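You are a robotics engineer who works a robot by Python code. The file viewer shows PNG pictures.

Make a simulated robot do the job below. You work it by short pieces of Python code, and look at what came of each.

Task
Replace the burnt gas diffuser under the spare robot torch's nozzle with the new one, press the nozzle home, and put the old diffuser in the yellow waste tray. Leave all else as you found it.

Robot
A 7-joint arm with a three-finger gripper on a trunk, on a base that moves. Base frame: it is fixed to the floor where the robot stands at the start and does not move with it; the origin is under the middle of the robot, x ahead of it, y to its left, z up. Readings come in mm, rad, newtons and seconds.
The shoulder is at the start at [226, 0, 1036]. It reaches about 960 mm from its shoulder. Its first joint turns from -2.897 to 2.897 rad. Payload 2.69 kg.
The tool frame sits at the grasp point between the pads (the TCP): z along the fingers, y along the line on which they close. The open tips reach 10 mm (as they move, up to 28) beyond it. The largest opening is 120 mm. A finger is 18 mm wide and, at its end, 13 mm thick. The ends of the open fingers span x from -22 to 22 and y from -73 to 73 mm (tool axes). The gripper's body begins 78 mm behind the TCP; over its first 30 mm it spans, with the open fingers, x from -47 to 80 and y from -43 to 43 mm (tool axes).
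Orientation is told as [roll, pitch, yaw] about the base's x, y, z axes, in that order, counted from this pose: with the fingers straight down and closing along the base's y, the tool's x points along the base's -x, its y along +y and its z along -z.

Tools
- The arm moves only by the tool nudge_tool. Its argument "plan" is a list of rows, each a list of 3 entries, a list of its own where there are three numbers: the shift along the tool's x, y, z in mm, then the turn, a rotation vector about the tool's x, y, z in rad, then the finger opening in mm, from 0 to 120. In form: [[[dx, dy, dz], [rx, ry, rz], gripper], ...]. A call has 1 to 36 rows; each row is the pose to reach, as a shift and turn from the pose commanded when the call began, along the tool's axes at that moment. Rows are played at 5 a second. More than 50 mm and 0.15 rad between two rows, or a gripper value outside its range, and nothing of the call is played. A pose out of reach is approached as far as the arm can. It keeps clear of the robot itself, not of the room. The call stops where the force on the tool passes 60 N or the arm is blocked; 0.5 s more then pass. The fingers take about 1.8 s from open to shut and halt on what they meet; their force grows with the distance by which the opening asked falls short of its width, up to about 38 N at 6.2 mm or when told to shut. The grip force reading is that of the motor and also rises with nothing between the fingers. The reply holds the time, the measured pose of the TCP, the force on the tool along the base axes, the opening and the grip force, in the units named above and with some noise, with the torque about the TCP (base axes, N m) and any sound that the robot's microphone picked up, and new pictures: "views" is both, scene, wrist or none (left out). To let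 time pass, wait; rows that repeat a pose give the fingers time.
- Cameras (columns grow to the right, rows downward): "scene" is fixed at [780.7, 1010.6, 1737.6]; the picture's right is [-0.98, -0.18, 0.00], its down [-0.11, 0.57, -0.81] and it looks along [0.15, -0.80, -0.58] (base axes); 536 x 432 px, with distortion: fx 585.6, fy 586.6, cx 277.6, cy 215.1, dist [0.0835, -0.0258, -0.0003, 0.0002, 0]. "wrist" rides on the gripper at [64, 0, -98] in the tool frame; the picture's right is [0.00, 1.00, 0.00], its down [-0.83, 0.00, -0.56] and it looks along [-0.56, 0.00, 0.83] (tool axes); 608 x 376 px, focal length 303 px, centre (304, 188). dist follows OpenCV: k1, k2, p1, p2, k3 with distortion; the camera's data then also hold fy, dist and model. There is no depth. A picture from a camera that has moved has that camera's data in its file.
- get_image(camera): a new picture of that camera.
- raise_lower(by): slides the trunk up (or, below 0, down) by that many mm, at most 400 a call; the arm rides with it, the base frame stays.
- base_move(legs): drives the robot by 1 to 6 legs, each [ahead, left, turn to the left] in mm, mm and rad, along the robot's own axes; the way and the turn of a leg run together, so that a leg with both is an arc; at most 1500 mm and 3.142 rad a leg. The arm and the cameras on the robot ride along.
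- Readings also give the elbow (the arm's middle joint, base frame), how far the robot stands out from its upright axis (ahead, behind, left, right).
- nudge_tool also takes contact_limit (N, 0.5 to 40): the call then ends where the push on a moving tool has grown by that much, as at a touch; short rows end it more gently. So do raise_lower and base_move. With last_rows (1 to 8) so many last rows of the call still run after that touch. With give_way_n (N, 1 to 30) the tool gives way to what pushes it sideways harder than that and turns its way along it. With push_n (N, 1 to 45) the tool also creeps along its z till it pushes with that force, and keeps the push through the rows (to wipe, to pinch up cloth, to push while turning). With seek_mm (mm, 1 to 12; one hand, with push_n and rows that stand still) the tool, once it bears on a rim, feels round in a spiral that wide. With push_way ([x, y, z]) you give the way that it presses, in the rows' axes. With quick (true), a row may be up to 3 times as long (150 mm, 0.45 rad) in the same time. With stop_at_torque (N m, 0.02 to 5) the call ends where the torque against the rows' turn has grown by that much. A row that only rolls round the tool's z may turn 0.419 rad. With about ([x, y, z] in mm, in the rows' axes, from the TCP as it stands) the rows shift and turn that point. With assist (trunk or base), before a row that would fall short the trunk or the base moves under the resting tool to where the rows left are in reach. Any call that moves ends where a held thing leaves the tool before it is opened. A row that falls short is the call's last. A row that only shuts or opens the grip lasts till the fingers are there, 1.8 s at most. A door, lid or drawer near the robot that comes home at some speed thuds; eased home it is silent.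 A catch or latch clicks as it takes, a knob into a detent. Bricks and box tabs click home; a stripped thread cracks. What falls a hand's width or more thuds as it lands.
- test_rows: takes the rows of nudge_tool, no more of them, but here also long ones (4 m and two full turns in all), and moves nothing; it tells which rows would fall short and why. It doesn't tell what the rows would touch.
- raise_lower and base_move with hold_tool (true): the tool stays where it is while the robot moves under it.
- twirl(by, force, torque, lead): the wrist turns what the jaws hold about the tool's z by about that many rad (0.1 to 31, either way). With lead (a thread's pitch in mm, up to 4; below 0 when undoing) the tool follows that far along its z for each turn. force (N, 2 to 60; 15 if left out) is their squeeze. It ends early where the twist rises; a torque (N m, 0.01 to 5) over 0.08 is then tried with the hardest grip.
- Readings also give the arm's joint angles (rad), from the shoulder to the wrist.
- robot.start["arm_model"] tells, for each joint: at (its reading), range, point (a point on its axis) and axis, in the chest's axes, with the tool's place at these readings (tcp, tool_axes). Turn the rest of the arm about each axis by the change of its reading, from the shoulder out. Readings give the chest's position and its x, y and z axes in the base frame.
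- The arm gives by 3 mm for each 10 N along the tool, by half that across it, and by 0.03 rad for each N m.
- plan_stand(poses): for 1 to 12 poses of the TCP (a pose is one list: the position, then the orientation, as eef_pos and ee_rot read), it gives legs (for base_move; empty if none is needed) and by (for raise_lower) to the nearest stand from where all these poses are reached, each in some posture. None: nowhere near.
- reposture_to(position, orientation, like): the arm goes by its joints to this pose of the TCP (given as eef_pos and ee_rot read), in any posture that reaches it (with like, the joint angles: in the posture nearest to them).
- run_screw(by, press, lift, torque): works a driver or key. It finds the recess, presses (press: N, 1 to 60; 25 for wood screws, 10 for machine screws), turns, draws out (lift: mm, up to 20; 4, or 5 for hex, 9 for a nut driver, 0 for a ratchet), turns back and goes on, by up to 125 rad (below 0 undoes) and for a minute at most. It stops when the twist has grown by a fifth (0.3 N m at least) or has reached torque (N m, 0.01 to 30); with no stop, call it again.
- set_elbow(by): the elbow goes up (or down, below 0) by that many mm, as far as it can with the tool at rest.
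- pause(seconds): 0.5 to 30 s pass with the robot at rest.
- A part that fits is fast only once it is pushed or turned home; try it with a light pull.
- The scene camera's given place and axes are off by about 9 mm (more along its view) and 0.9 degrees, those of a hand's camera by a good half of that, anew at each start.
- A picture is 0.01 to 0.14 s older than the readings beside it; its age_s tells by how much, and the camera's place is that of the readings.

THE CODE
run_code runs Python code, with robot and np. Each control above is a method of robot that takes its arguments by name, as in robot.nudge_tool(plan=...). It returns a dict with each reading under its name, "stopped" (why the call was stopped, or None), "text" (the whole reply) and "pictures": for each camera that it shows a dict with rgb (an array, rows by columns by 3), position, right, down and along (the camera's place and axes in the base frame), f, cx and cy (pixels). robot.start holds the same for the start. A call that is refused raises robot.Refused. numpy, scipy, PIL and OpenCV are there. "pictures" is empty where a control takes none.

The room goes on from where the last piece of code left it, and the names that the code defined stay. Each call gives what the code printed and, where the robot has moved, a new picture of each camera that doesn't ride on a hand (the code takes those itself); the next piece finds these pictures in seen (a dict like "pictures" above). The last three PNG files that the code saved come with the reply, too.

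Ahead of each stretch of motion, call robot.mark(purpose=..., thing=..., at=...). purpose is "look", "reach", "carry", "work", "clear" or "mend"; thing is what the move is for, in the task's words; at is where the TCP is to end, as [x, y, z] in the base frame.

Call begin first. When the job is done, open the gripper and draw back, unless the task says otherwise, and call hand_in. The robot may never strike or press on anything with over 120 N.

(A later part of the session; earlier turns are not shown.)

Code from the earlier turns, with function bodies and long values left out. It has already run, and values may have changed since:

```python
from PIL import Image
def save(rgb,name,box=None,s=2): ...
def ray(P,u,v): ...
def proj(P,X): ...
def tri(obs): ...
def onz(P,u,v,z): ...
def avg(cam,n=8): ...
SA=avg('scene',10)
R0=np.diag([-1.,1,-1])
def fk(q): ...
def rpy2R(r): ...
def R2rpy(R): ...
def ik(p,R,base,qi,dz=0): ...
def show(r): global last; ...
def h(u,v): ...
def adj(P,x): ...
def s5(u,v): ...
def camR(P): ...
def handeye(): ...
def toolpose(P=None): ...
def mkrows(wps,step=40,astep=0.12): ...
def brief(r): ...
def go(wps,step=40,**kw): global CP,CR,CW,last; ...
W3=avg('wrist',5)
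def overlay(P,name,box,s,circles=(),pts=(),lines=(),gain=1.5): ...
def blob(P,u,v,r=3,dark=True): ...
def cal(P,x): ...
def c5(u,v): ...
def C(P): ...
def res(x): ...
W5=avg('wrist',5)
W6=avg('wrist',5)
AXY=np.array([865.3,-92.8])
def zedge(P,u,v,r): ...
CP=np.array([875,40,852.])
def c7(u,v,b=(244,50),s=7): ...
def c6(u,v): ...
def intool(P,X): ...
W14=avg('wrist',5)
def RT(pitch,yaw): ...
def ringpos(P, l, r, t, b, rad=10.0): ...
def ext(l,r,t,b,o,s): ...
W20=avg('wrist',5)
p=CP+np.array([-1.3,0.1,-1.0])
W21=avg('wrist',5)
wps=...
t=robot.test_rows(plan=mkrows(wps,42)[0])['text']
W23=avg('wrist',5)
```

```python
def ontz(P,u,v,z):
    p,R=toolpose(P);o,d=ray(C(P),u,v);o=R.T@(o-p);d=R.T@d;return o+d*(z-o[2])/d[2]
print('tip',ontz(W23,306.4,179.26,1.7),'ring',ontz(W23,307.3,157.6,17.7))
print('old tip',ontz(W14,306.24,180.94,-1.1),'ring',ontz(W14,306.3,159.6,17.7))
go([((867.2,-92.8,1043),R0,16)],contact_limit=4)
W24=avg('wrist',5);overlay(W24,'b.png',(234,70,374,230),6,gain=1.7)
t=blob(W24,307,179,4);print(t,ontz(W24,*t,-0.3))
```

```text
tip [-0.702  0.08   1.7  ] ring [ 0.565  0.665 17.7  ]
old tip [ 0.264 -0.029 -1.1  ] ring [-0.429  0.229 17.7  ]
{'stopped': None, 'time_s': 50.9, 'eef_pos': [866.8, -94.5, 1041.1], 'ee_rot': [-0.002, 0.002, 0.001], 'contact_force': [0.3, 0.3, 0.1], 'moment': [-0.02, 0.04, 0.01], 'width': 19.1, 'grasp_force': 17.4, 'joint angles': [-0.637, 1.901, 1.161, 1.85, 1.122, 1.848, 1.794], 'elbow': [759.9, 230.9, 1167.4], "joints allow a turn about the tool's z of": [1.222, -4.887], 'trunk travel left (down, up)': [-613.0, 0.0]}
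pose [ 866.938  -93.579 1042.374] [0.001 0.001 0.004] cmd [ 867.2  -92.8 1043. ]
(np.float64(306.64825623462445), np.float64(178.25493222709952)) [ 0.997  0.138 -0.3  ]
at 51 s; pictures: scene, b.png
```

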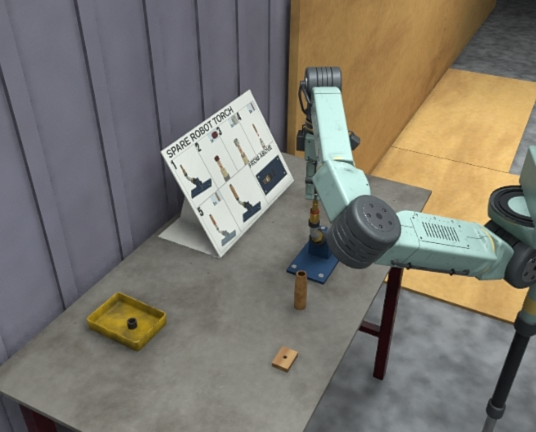

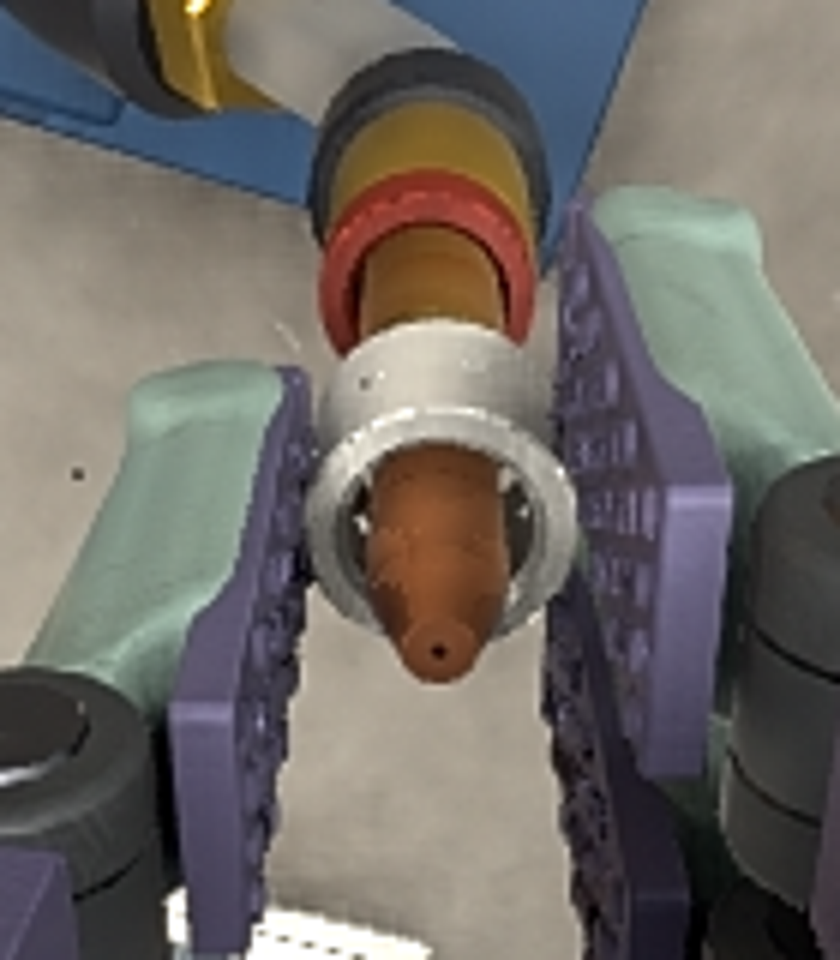

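```python
go([((867.0,-93.1,1040),R0,16,1.5),((867.0,-93.1,1034),R0,16,2),((866.8,-93.1,1018),R0,16,4),((866.8,-93.1,1009),R0,16,1.5)],contact_limit=5)
W25=avg('wrist',5);overlay(W25,'b.png',(234,80,374,260),6,gain=1.7)
```

```text
time_s: 55.0
eef_pos: [866.2, -93.3, 1013.2]
ee_rot: [-0.002, 0.002, 0.001]
contact_force: [0.4, -0.4, 0.4]
moment: [0.03, 0.01, -0.02]
width: 19.1
grasp_force: 17.2
joint angles: [-0.649, 1.859, 1.201, 1.904, 1.164, 1.808, 1.78]
elbow: [761.4, 237.0, 1148.7]
joints allow a turn about the tool's z of: [1.222, -4.887]
trunk travel left (down, up): [-613.0, 1.0]
robot x, y, heading: [246.6, 54.4, 0.001]
stands out: [670.0, 306.0, 306.0, 306.0]
chest position: [369.9, 58.0, 1035.4]
chest axes: [[1.0, 0.0001, 0.0001], [-0.0001, 1.0, 0.0], [-0.0001, 0.0, 1.0]]
stopped in row 17: the force on the tool changed by as much as was asked; the commanded pose now lies on the row's line, as far along as the tool got
pose [ 867.525  -93.287 1013.3  ] [0.001 0.002 0.002] cmd [ 867.525  -93.287 1013.3  ]
at 55 s; pictures: scene, b.png
```

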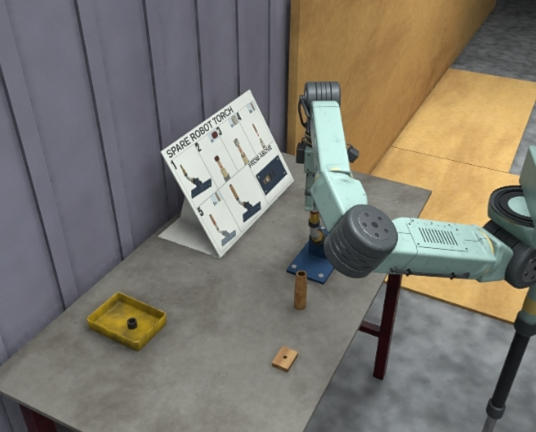

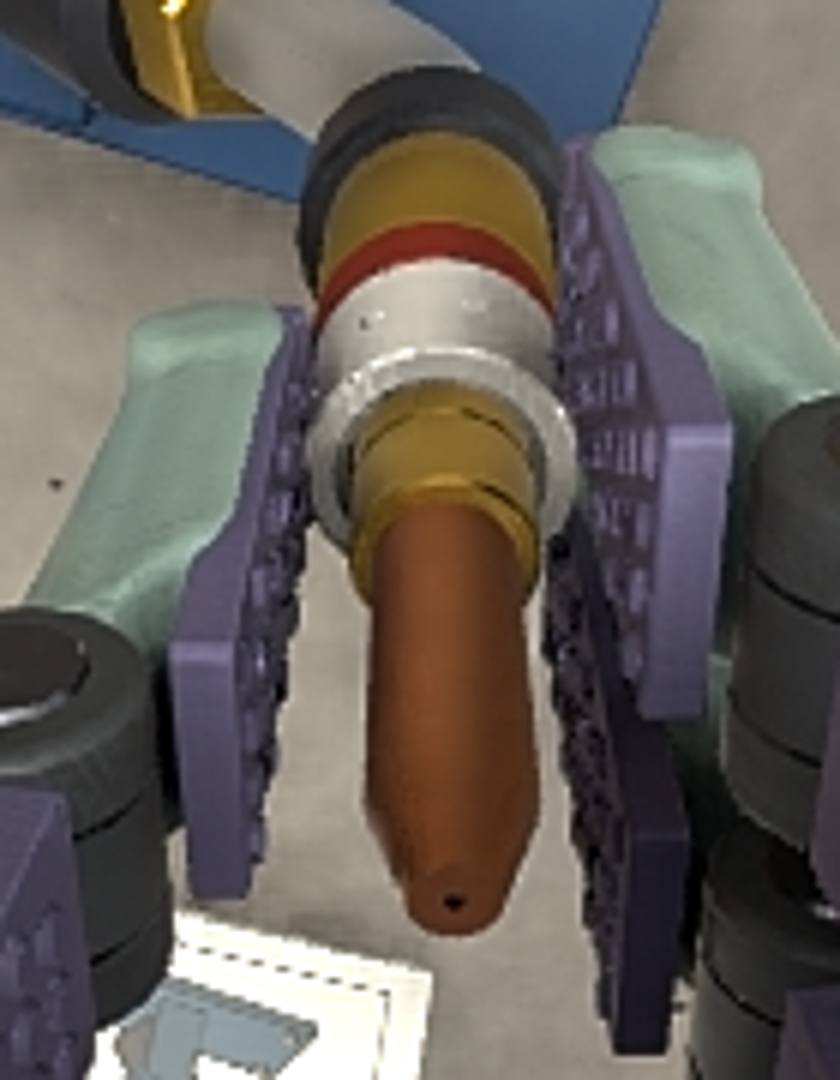

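```python
CP=np.array([866.8,-93.1,1013.2]);CR=R0.copy()
robot.mark(purpose='clear',thing='new gas diffuser',at=[867,-93,1085])
go([(CP,R0,23),(CP,R0,30),(CP+[0,0,12],R0,34),((866.5,-93,1085),R0,38,25)])
W26=avg('wrist',5);overlay(W26,'a.png',(244,50,364,180),7,gain=1.6)
S26=avg('scene',8);overlay(S26,'c.png',(295,180,335,235),16,gain=1.4)
robot.mark(purpose='reach',thing='nozzle',at=[875,40,852])
go([((868,-50,1090),R0,40),((871,-5,1075),R0,42),((874,30,1020),R0,44),((875,39,965),R0,44),((875,40,935),R0,44)])
W27=avg('wrist',5);overlay(W27,'b.png',(234,50,374,190),6,gain=1.8)
```

```text
{'stopped': None, 'time_s': 57.3, 'eef_pos': [866.0, -94.7, 1083.9], 'ee_rot': [-0.004, 0.002, 0.001], 'contact_force': [-0.9, -0.4, -0.1], 'moment': [0.05, -0.05, 0.0], 'width': 38.3, 'grasp_force': 0.1, 'joint angles': [-0.616, 1.951, 1.107, 1.766, 1.077, 1.911, 1.812], 'elbow': [757.3, 223.5, 1183.2], "joints allow a turn about the tool's z of": [1.222, -4.887], 'trunk travel left (down, up)': [-613.0, 1.0]}
pose [ 866.269  -94.573 1085.494] [-0.001  0.001  0.003] cmd [ 866.5  -93.  1085. ]
{'stopped': None, 'time_s': 59.7, 'eef_pos': [875.3, 38.6, 934.8], 'ee_rot': [-0.006, 0.001, 0.001], 'contact_force': [0.9, -0.5, 0.2], 'moment': [-0.01, 0.0, -0.01], 'width': 44.2, 'grasp_force': 0.0, 'joint angles': [-1.03, 1.801, 1.328, 2.072, 1.251, 1.663, 2.054], 'elbow': [677.6, 337.3, 1123.5], "joints allow a turn about the tool's z of": [0.873, -5.061], 'trunk travel left (down, up)': [-613.0, 1.0]}
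pose [875.683  39.179 935.003] [-0.002  0.001  0.002] cmd [875.  40. 935.]
at 60 s; pictures: scene, a.png, c.png, b.png
```

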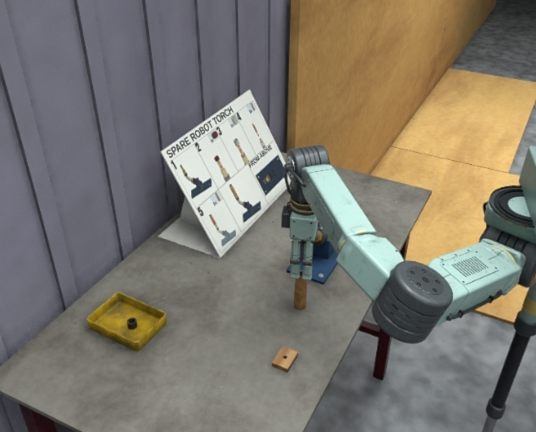

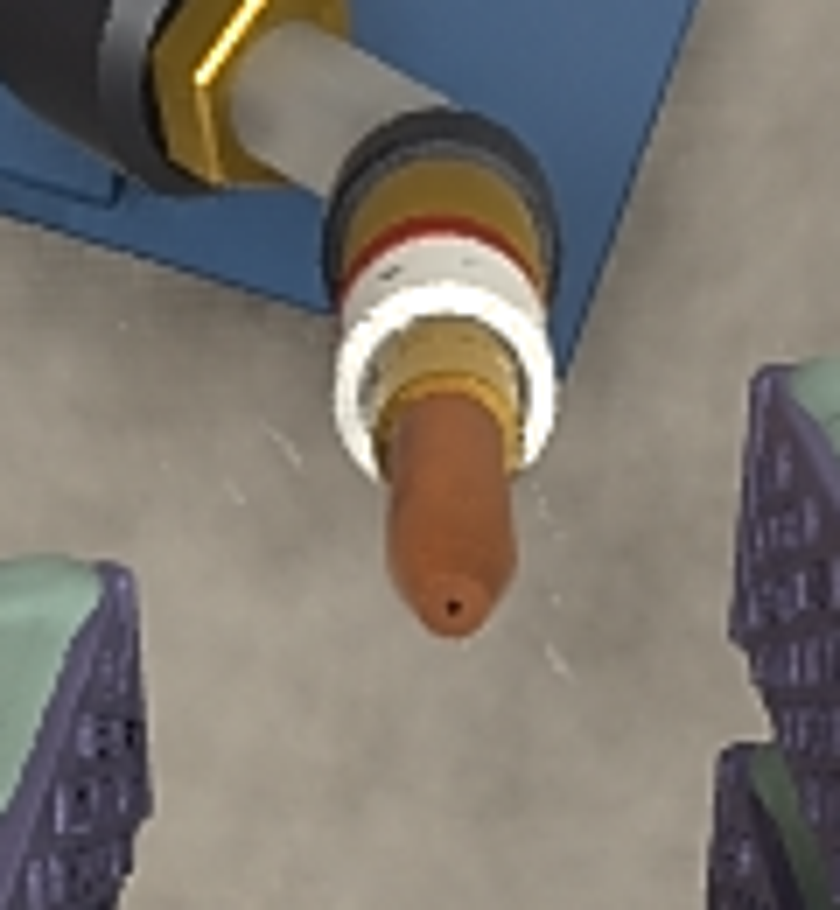

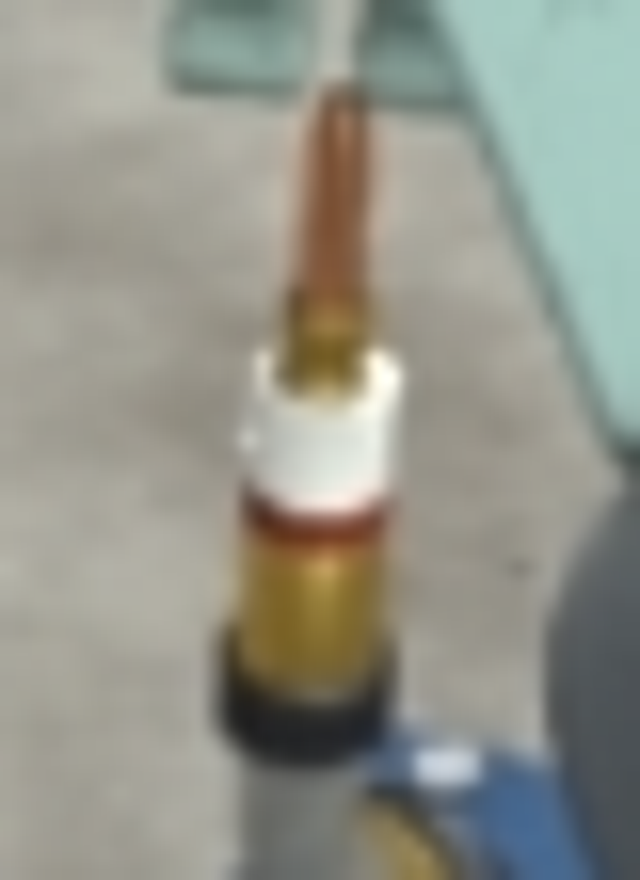

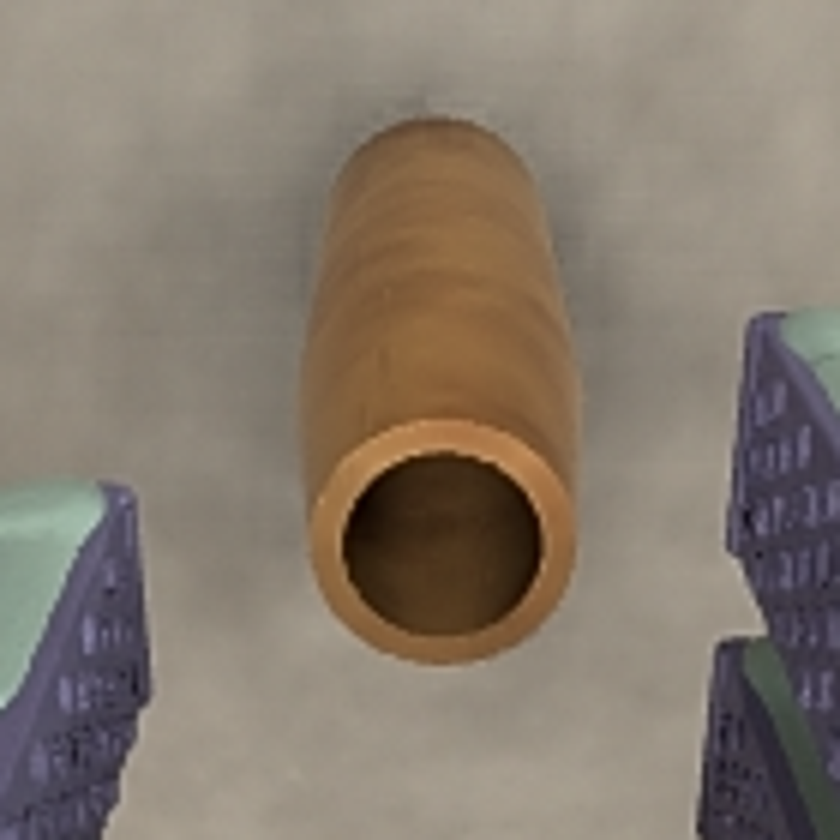

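```python
X=onz(C(W27),*c7(443,543,(234,50),6),896);print(X,intool(W27,X))
p=np.array([875.0,40.4,852.0])
go([(p+[0,0,8],R0,40,25),(p,R0,37),(p,R0,31),(p,R0,0),(p,R0,0)])
W28=avg('wrist',5)
a=overlay(W28,None,(244,90,374,310),4,gain=1.8);b=overlay(W5,None,(244,90,374,310),4,gain=1.8)
def side(ims,name):
    im=Image.new('RGB',(sum(i.width for i in ims),ims[0].height));x=0
    for i in ims:im.paste(i,(x,0));x+=i.width
    im.save(name)
side([a,b],'b.png')
```

```text
[876.382  40.129 896.   ] [-0.724  1.015 39.001]
{'stopped': None, 'time_s': 62.4, 'eef_pos': [873.7, 39.7, 851.7], 'ee_rot': [-0.006, 0.002, 0.001], 'contact_force': [0.2, 0.2, -0.1], 'mean force': [0.04, -0.31, 0.29], 'moment': [0.0, 0.01, 0.0], 'width': 27.5, 'grasp_force': 38.4, 'joint angles': [-1.033, 1.702, 1.497, 2.135, 1.417, 1.56, 2.033], 'elbow': [683.0, 348.1, 1084.6], "joints allow a turn about the tool's z of": [0.873, -5.061], 'trunk travel left (down, up)': [-613.0, 1.0]}
pose [875.394  39.811 851.076] [-0.002 -0.001 -0.001] cmd [875.   40.4 852. ]
at 62 s; pictures: scene, b.png
```

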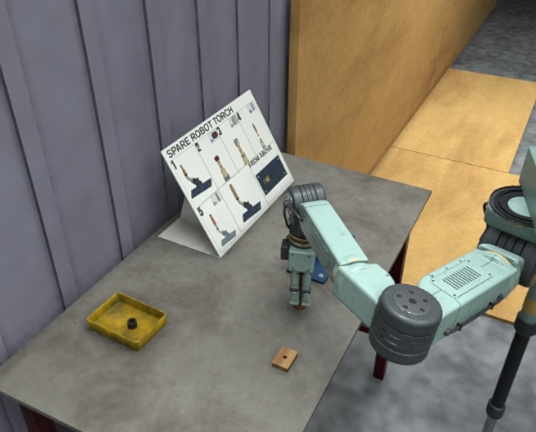

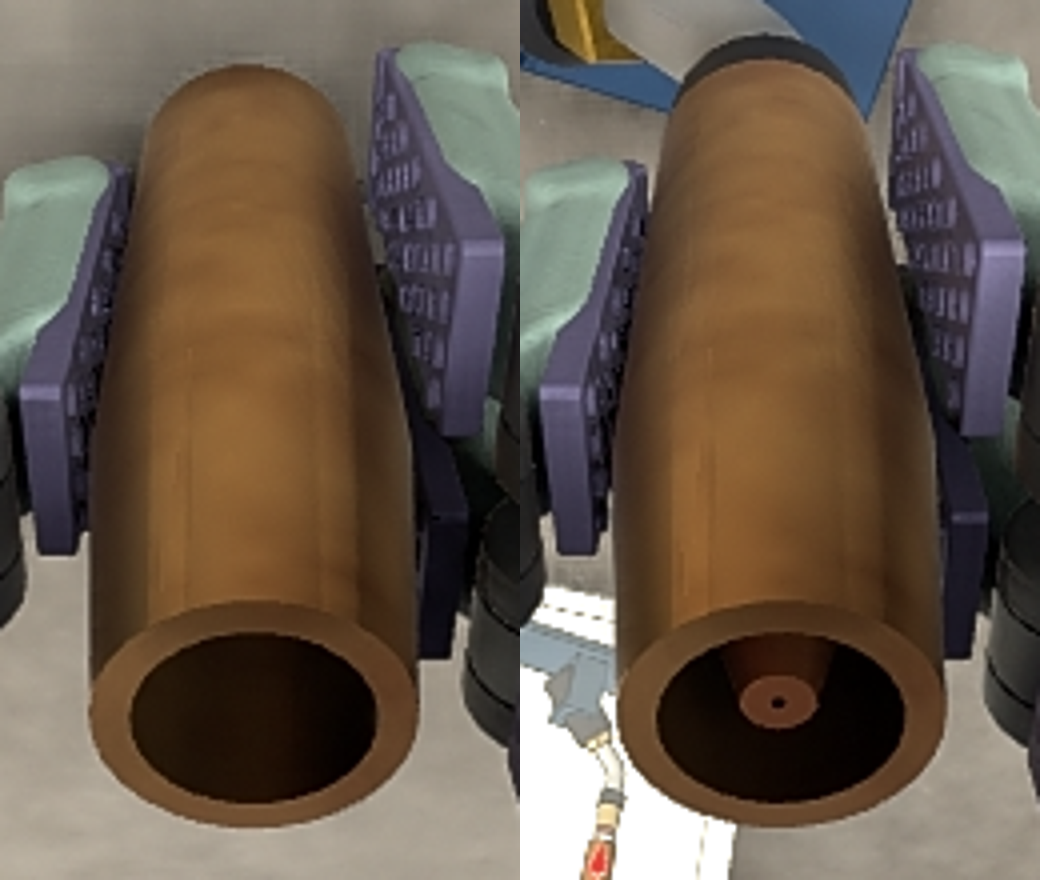

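```python
robot.mark(purpose='carry',thing='nozzle',at=[865,-92,1020])
wps=[(CP+[0,0,16],R0,0,8),((875,40,960),R0,0),((875,32,1030),R0,0),((872,0,1090),R0,0),((868,-50,1114),R0,0),((865.3,-86,1113),R0,0,20),((865.2,-92.2,1110),R0,0),((865.2,-92.2,1102),R0,0)]
t=robot.test_rows(plan=mkrows(wps)[0])['text'];print(t)
if 'every row' in t:
    go(wps)
    W29=avg('wrist',5)
    p,R=toolpose()
    if np.linalg.norm(p[:2]-AXY)<3:
        go([((865.2,-92.2,1051),R0,0)],step=5,contact_limit=4)
    W30=avg('wrist',5)
    side([overlay(W,None,(269,50,344,140),6,gain=1.8) for W in (W29,W30,W6)],'b.png')
    S30=avg('scene',8);overlay(S30,'a.png',(295,180,335,235),14,gain=1.4)
```

```text
every row is in reach
{'stopped': None, 'time_s': 65.9, 'eef_pos': [863.5, -91.7, 1100.8], 'ee_rot': [-0.006, 0.002, 0.001], 'contact_force': [0.2, -1.0, -2.1], 'moment': [0.01, -0.03, 0.0], 'width': 27.5, 'grasp_force': 38.4, 'joint angles': [-0.658, 2.058, 1.145, 1.735, 0.993, 1.857, 1.869], 'elbow': [733.6, 221.4, 1217.5], "joints allow a turn about the tool's z of": [1.222, -4.887], 'trunk travel left (down, up)': [-613.0, 1.0]}
pose [ 865.15   -92.568 1102.482] [-0.003  0.001  0.002] cmd [ 865.2  -92.2 1102. ]
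{'stopped': None, 'time_s': 68.6, 'eef_pos': [864.8, -90.8, 1051.1], 'ee_rot': [-0.006, 0.002, 0.001], 'contact_force': [0.0, 0.7, -1.4], 'moment': [0.02, -0.01, -0.01], 'width': 27.5, 'grasp_force': 37.6, 'joint angles': [-0.677, 1.988, 1.201, 1.841, 1.056, 1.782, 1.841], 'elbow': [743.5, 236.5, 1193.5], "joints allow a turn about the tool's z of": [1.222, -4.887], 'trunk travel left (down, up)': [-613.0, 1.0]}
pose [ 865.41   -92.979 1050.724] [-0.004  0.003  0.001] cmd [ 865.2  -92.2 1051. ]
at 69 s; pictures: scene, b.png, a.png
```

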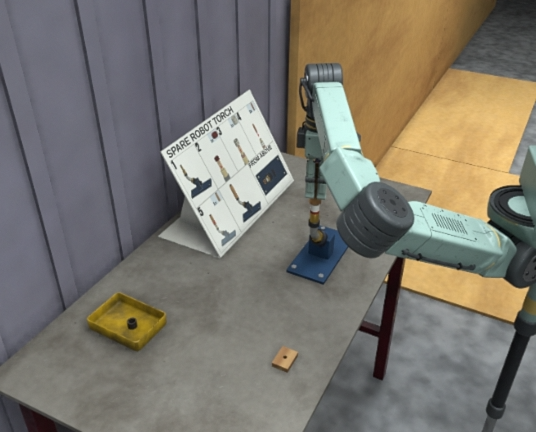

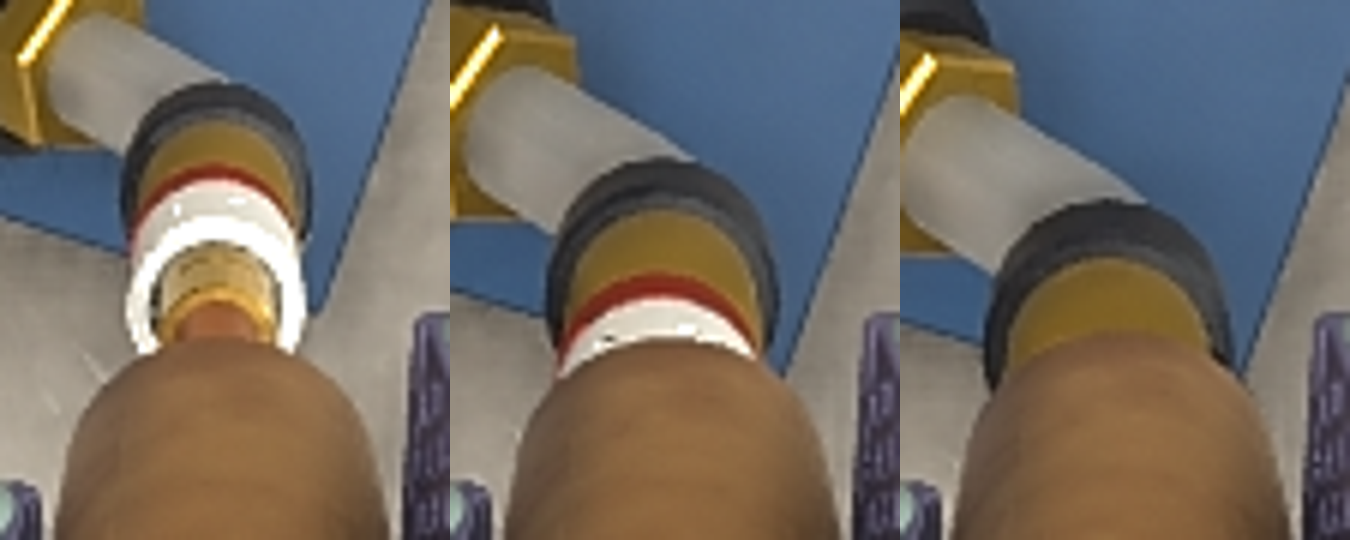

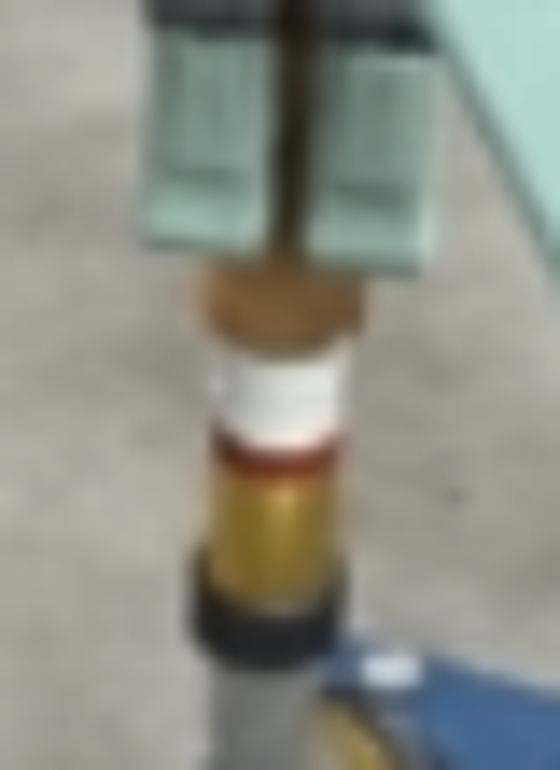

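```python
o=(269,50)
print('seat',ontz(W30,*c7(212,208,o,6),101.3)-[10.5,0,0],'noz',ontz(W30,*c7(221,338,o,6),49.5)-[14,0,0])
print('seat6',ontz(W6,*c7(208,257,o,6),85.5)-[10.5,0,0],'noz',ontz(W6,*c7(221,331,o,6),50)-[14,0,0])
go([((865.0,-92.5,1041),R0,0,2),((865.0,-92.4,1002),R0,0,3)],contact_limit=7)
W31=avg('wrist',5)
side([overlay(W,None,(244,70,374,310),4,gain=1.8) for W in (W31,W5)],'b.png')
```

```text
seat [ -0.038  -0.439 101.3  ] noz [-0.816  0.028 49.5  ]
seat6 [-0.814 -0.922 85.5  ] noz [-0.378  0.035 50.   ]
time_s: 73.2
eef_pos: [865.5, -92.1, 1005.5]
ee_rot: [-0.001, 0.004, 0.003]
contact_force: [-0.8, 0.9, -0.3]
moment: [-0.03, 0.04, -0.02]
width: 27.5
grasp_force: 37.9
joint angles: [-0.686, 1.932, 1.26, 1.92, 1.119, 1.717, 1.813]
elbow: [750.3, 248.4, 1172.6]
joints allow a turn about the tool's z of: [1.222, -4.887]
trunk travel left (down, up): [-613.0, 0.0]
robot x, y, heading: [246.6, 54.4, 0.001]
stands out: [669.0, 306.0, 306.0, 306.0]
chest position: [369.5, 59.0, 1035.6]
chest axes: [[1.0, 0.0001, 0.0], [-0.0001, 1.0, 0.0], [0.0, 0.0, 1.0]]
stopped in row 20: the force on the tool changed by as much as was asked; the commanded pose now lies on the row's line, as far along as the tool got
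pose [ 865.208  -91.387 1005.257] [-0.     0.004  0.002] cmd [ 865.208  -91.387 1005.257]
at 73 s; pictures: scene, b.png
```

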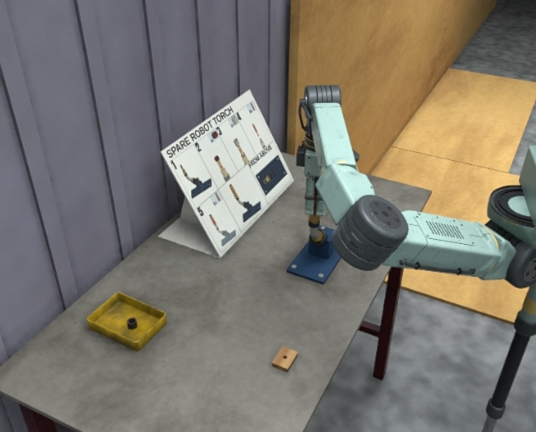

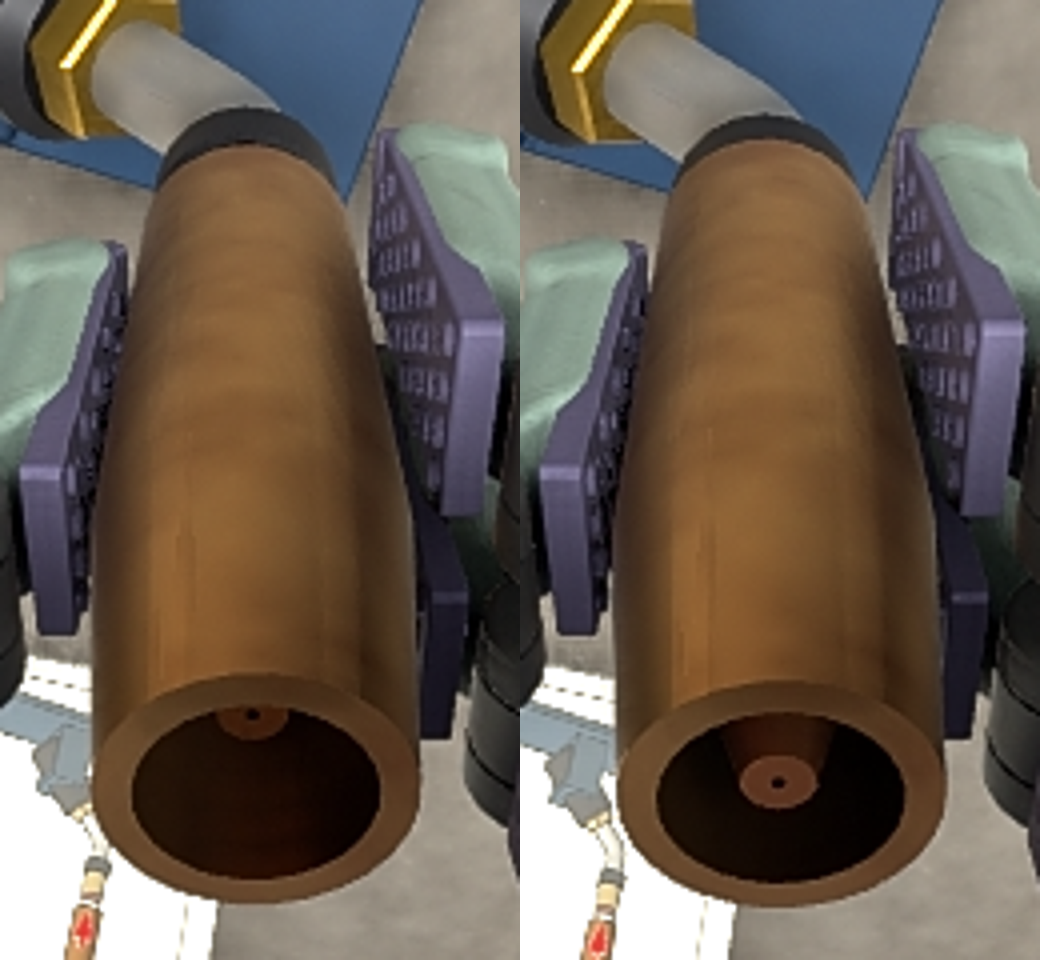

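```python
CP=np.array([865.0,-92.4,1005.3]);CR=R0.copy()
robot.mark(purpose='work',thing='nozzle',at=[865,-92,1000])
go([((865.1,-92.3,987),R0,0,1.5)],contact_limit=36)
W32=avg('wrist',5)
side([overlay(W,None,(244,70,374,310),4,gain=1.8) for W in (W32,W5)],'b.png')
```

```text
{'stopped': None, 'time_s': 76.2, 'eef_pos': [865.0, -92.6, 997.2], 'ee_rot': [-0.005, -0.006, 0.004], 'contact_force': [1.0, 1.8, 19.6], 'moment': [0.04, -0.11, 0.11], 'width': 27.5, 'grasp_force': 37.4, 'joint angles': [-0.689, 1.92, 1.274, 1.941, 1.14, 1.7, 1.803], 'elbow': [748.7, 244.3, 1171.5], "joints allow a turn about the tool's z of": [1.222, -4.887], 'trunk travel left (down, up)': [-613.0, 0.0], 'heard': 'snap'}
pose [864.977 -91.591 995.964] [-0.004 -0.006  0.004] cmd [865.1 -92.3 987. ]
at 76 s; pictures: scene, b.png
```

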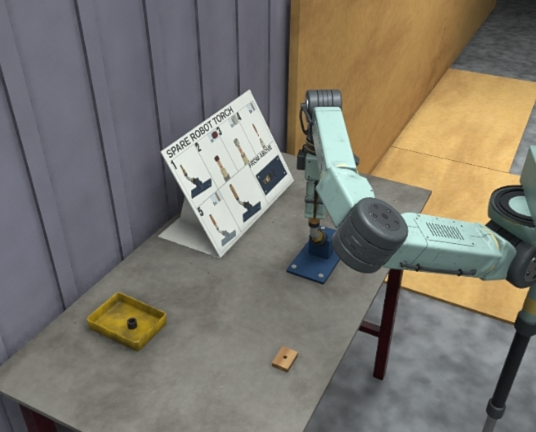

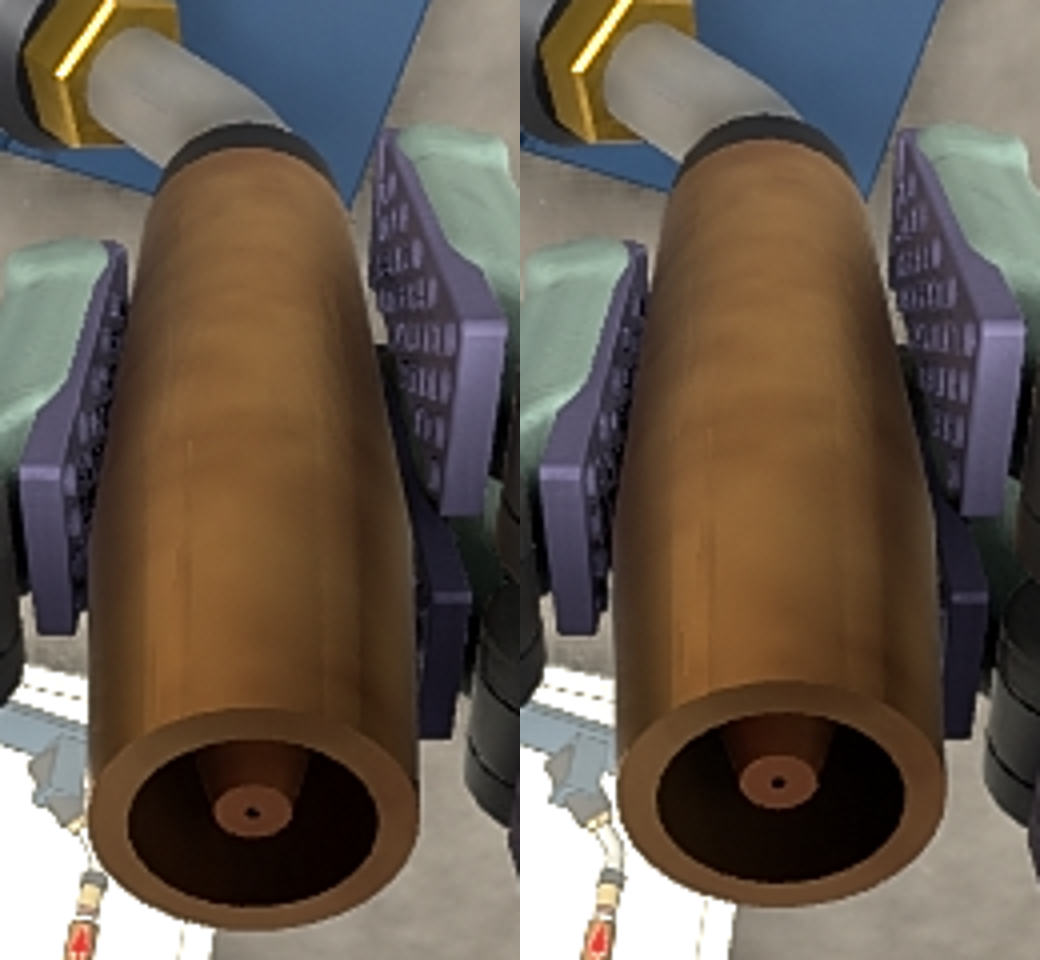

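```python
p=np.array([865.1,-92.3,1000.0])
go([(p,R0,0,3),(p,R0,0),(p,R0,0)])
W33=avg('wrist',5)
side([overlay(W,None,(244,70,374,310),4,gain=1.8) for W in (W33,W5)],'b.png')
```

```text
{'stopped': None, 'time_s': 77.6, 'eef_pos': [865.4, -92.6, 997.2], 'ee_rot': [-0.003, 0.007, 0.004], 'contact_force': [-0.1, 0.2, -11.7], 'mean force': [-0.47, -0.73, -11.55], 'moment': [-0.03, 0.01, 0.05], 'width': 27.5, 'grasp_force': 38.2, 'joint angles': [-0.686, 1.92, 1.272, 1.934, 1.131, 1.707, 1.808], 'elbow': [748.7, 244.3, 1171.5], "joints allow a turn about the tool's z of": [1.222, -4.887], 'trunk travel left (down, up)': [-613.0, 0.0]}
pose [865.285 -92.351 996.077] [-0.002  0.006  0.002] cmd [ 865.1  -92.3 1000. ]
at 78 s; pictures: scene, b.png
```

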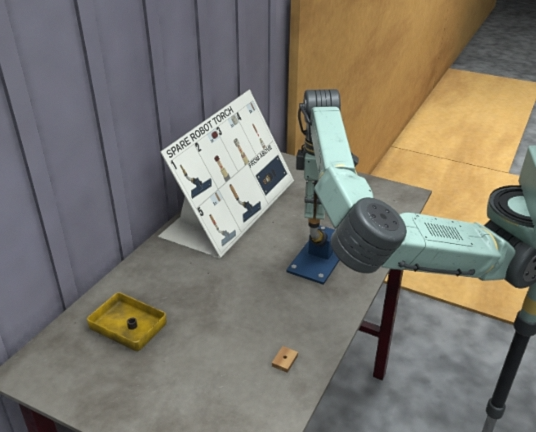

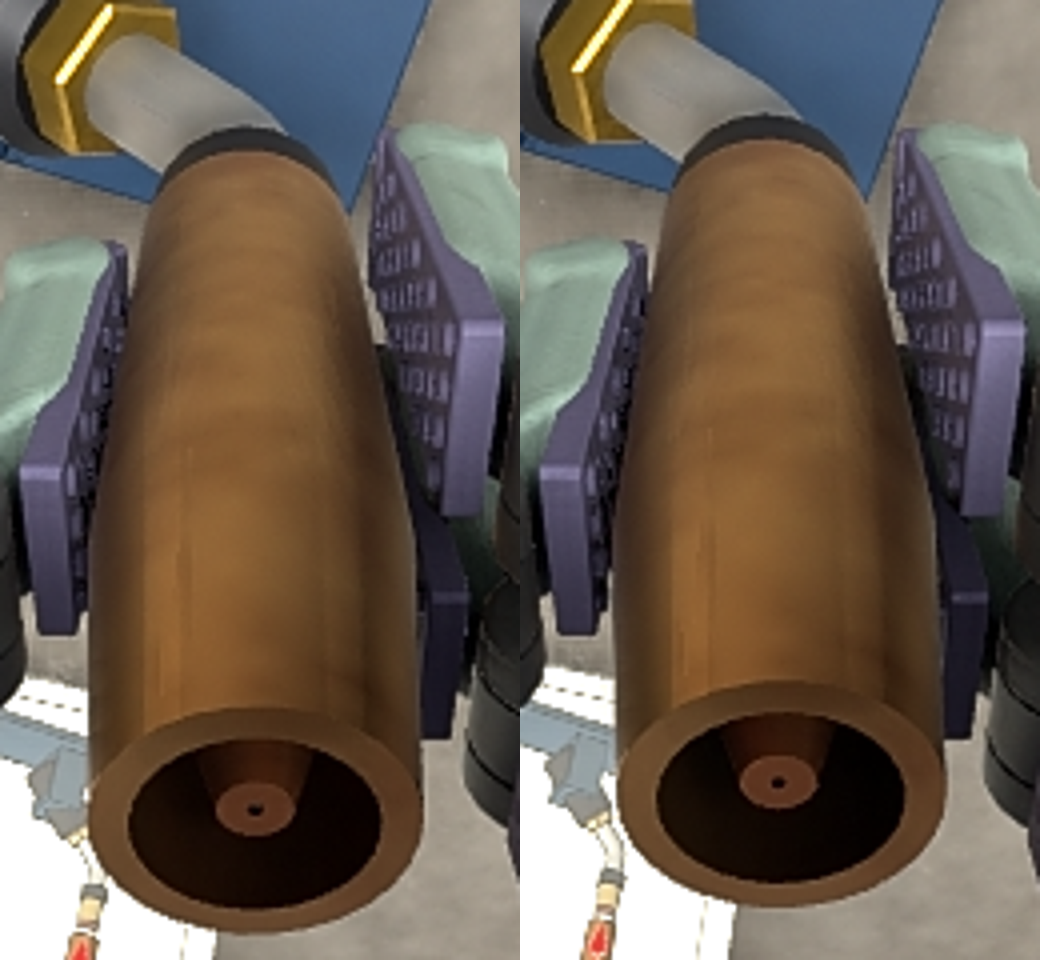

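```python
robot.mark(purpose='clear',thing='nozzle',at=[790,-130,1110])
p=np.array([865.1,-92.3,995.5])
go([(p,R0,0),(p,R0,44),((865.1,-92.3,1075),R0,55,22)])
W34=avg('wrist',5)
go([((850,-100,1100),R0,75),((790,-190,1105),R0,110)])
S35=avg('scene',8)
side([overlay(W,None,(265,55,365,175),5,gain=1.6) for W in (W34,W3)],'b.png')
side([overlay(W,None,(290,170,345,285),7,gain=1.3) for W in (S35,SA)],'a.png')
side([overlay(W,None,(70,80,400,390),2,gain=1.1) for W in (S35,SA)],'c.png')
```

```text
{'stopped': None, 'time_s': 79.8, 'eef_pos': [864.7, -91.7, 1076.0], 'ee_rot': [0.0, -0.003, 0.004], 'contact_force': [0.0, -0.9, 0.0], 'moment': [0.04, -0.02, -0.04], 'width': 54.9, 'grasp_force': 0.1, 'joint angles': [-0.668, 2.009, 1.161, 1.801, 1.037, 1.826, 1.841], 'elbow': [739.2, 232.3, 1201.5], "joints allow a turn about the tool's z of": [1.222, -4.887], 'trunk travel left (down, up)': [-613.0, 0.0]}
pose [ 863.871  -91.825 1074.427] [-0.003 -0.004  0.003] cmd [ 865.1  -92.3 1075. ]
{'stopped': None, 'time_s': 81.0, 'eef_pos': [790.9, -190.5, 1103.9], 'ee_rot': [0.003, -0.003, 0.005], 'contact_force': [-0.5, -0.2, 0.3], 'moment': [0.0, 0.02, 0.0], 'width': 109.9, 'grasp_force': 0.1, 'joint angles': [-0.401, 2.075, 1.121, 1.784, 0.963, 1.847, 1.553], 'elbow': [761.4, 150.6, 1221.6], "joints allow a turn about the tool's z of": [1.571, -4.538], 'trunk travel left (down, up)': [-613.0, 0.0]}
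pose [ 790.509 -191.581 1104.453] [ 0.003 -0.005  0.003] cmd [ 790. -190. 1105.]
at 81 s; pictures: scene, b.png, a.png, c.png
```

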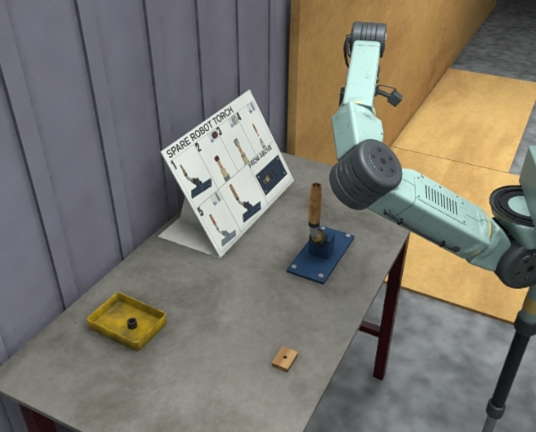

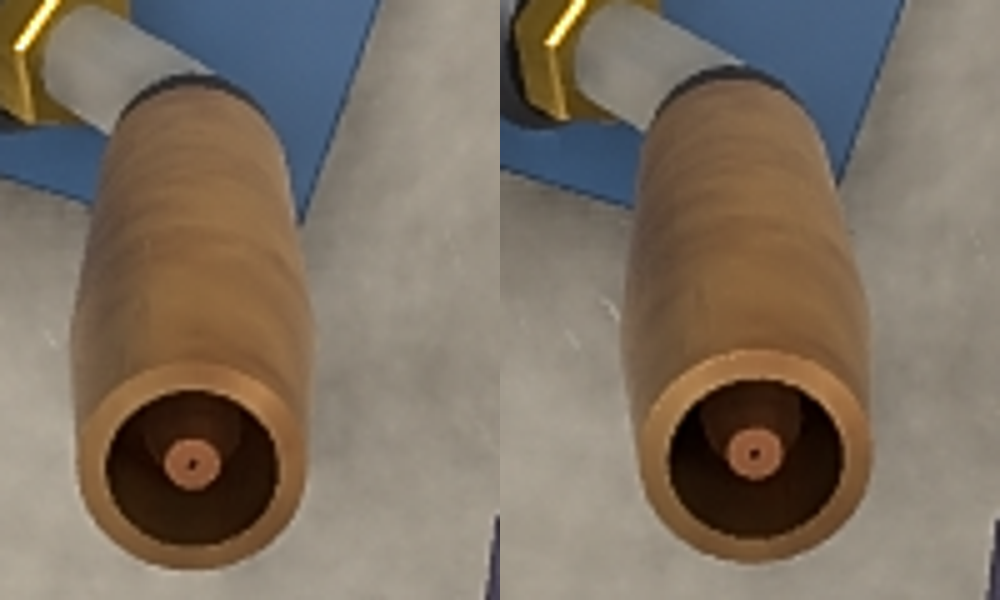

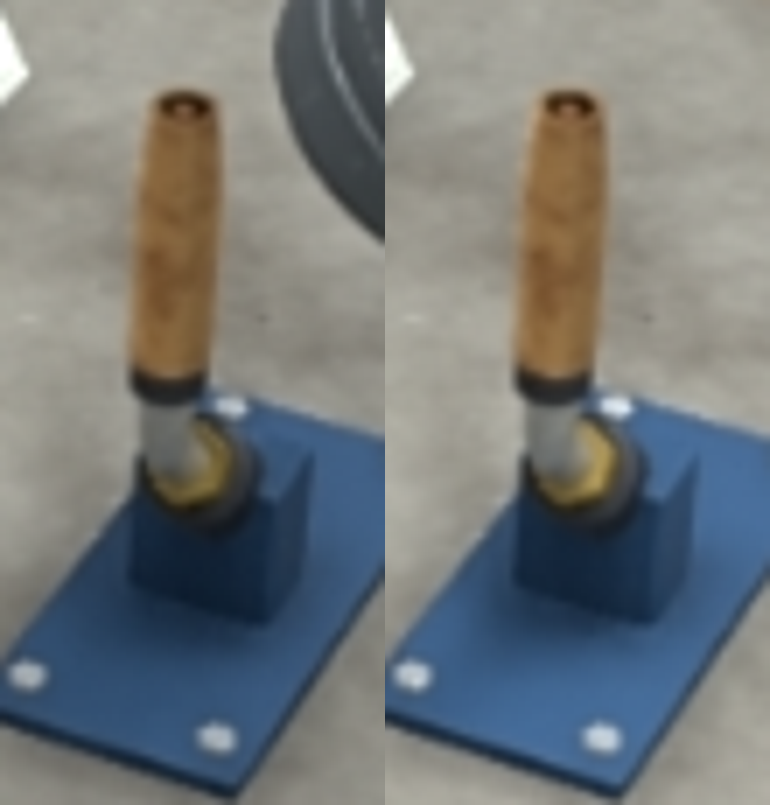

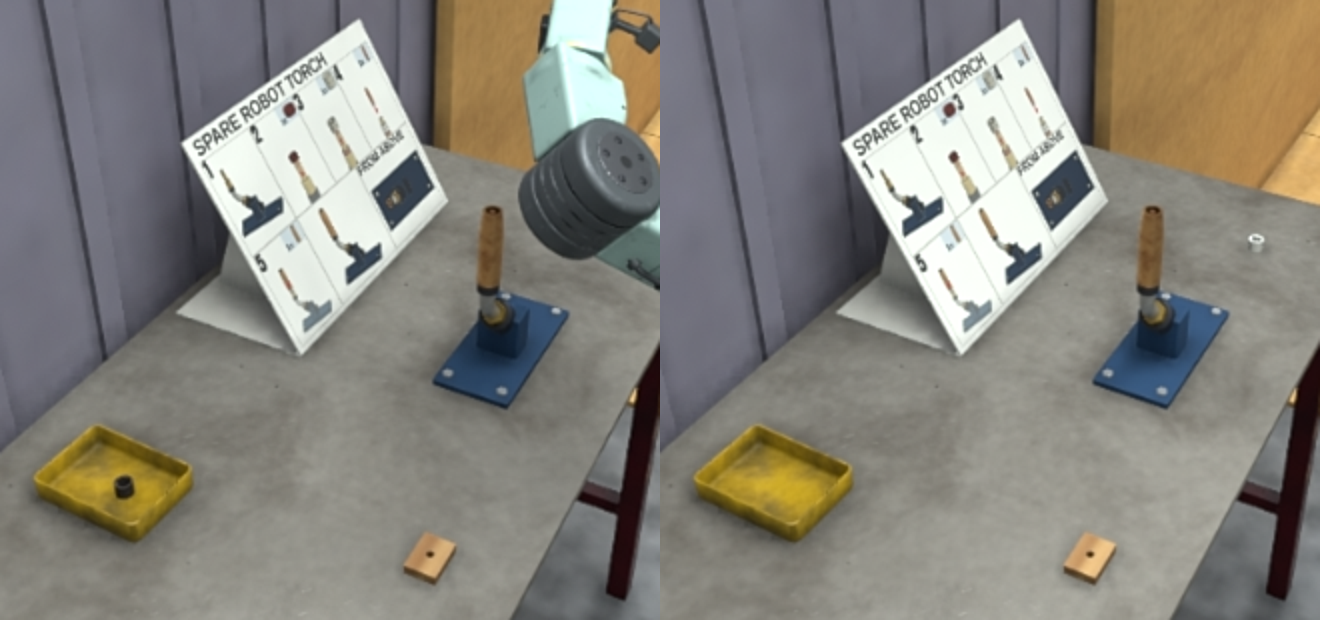

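Request:
hand_in()

```text
Handed in.
```

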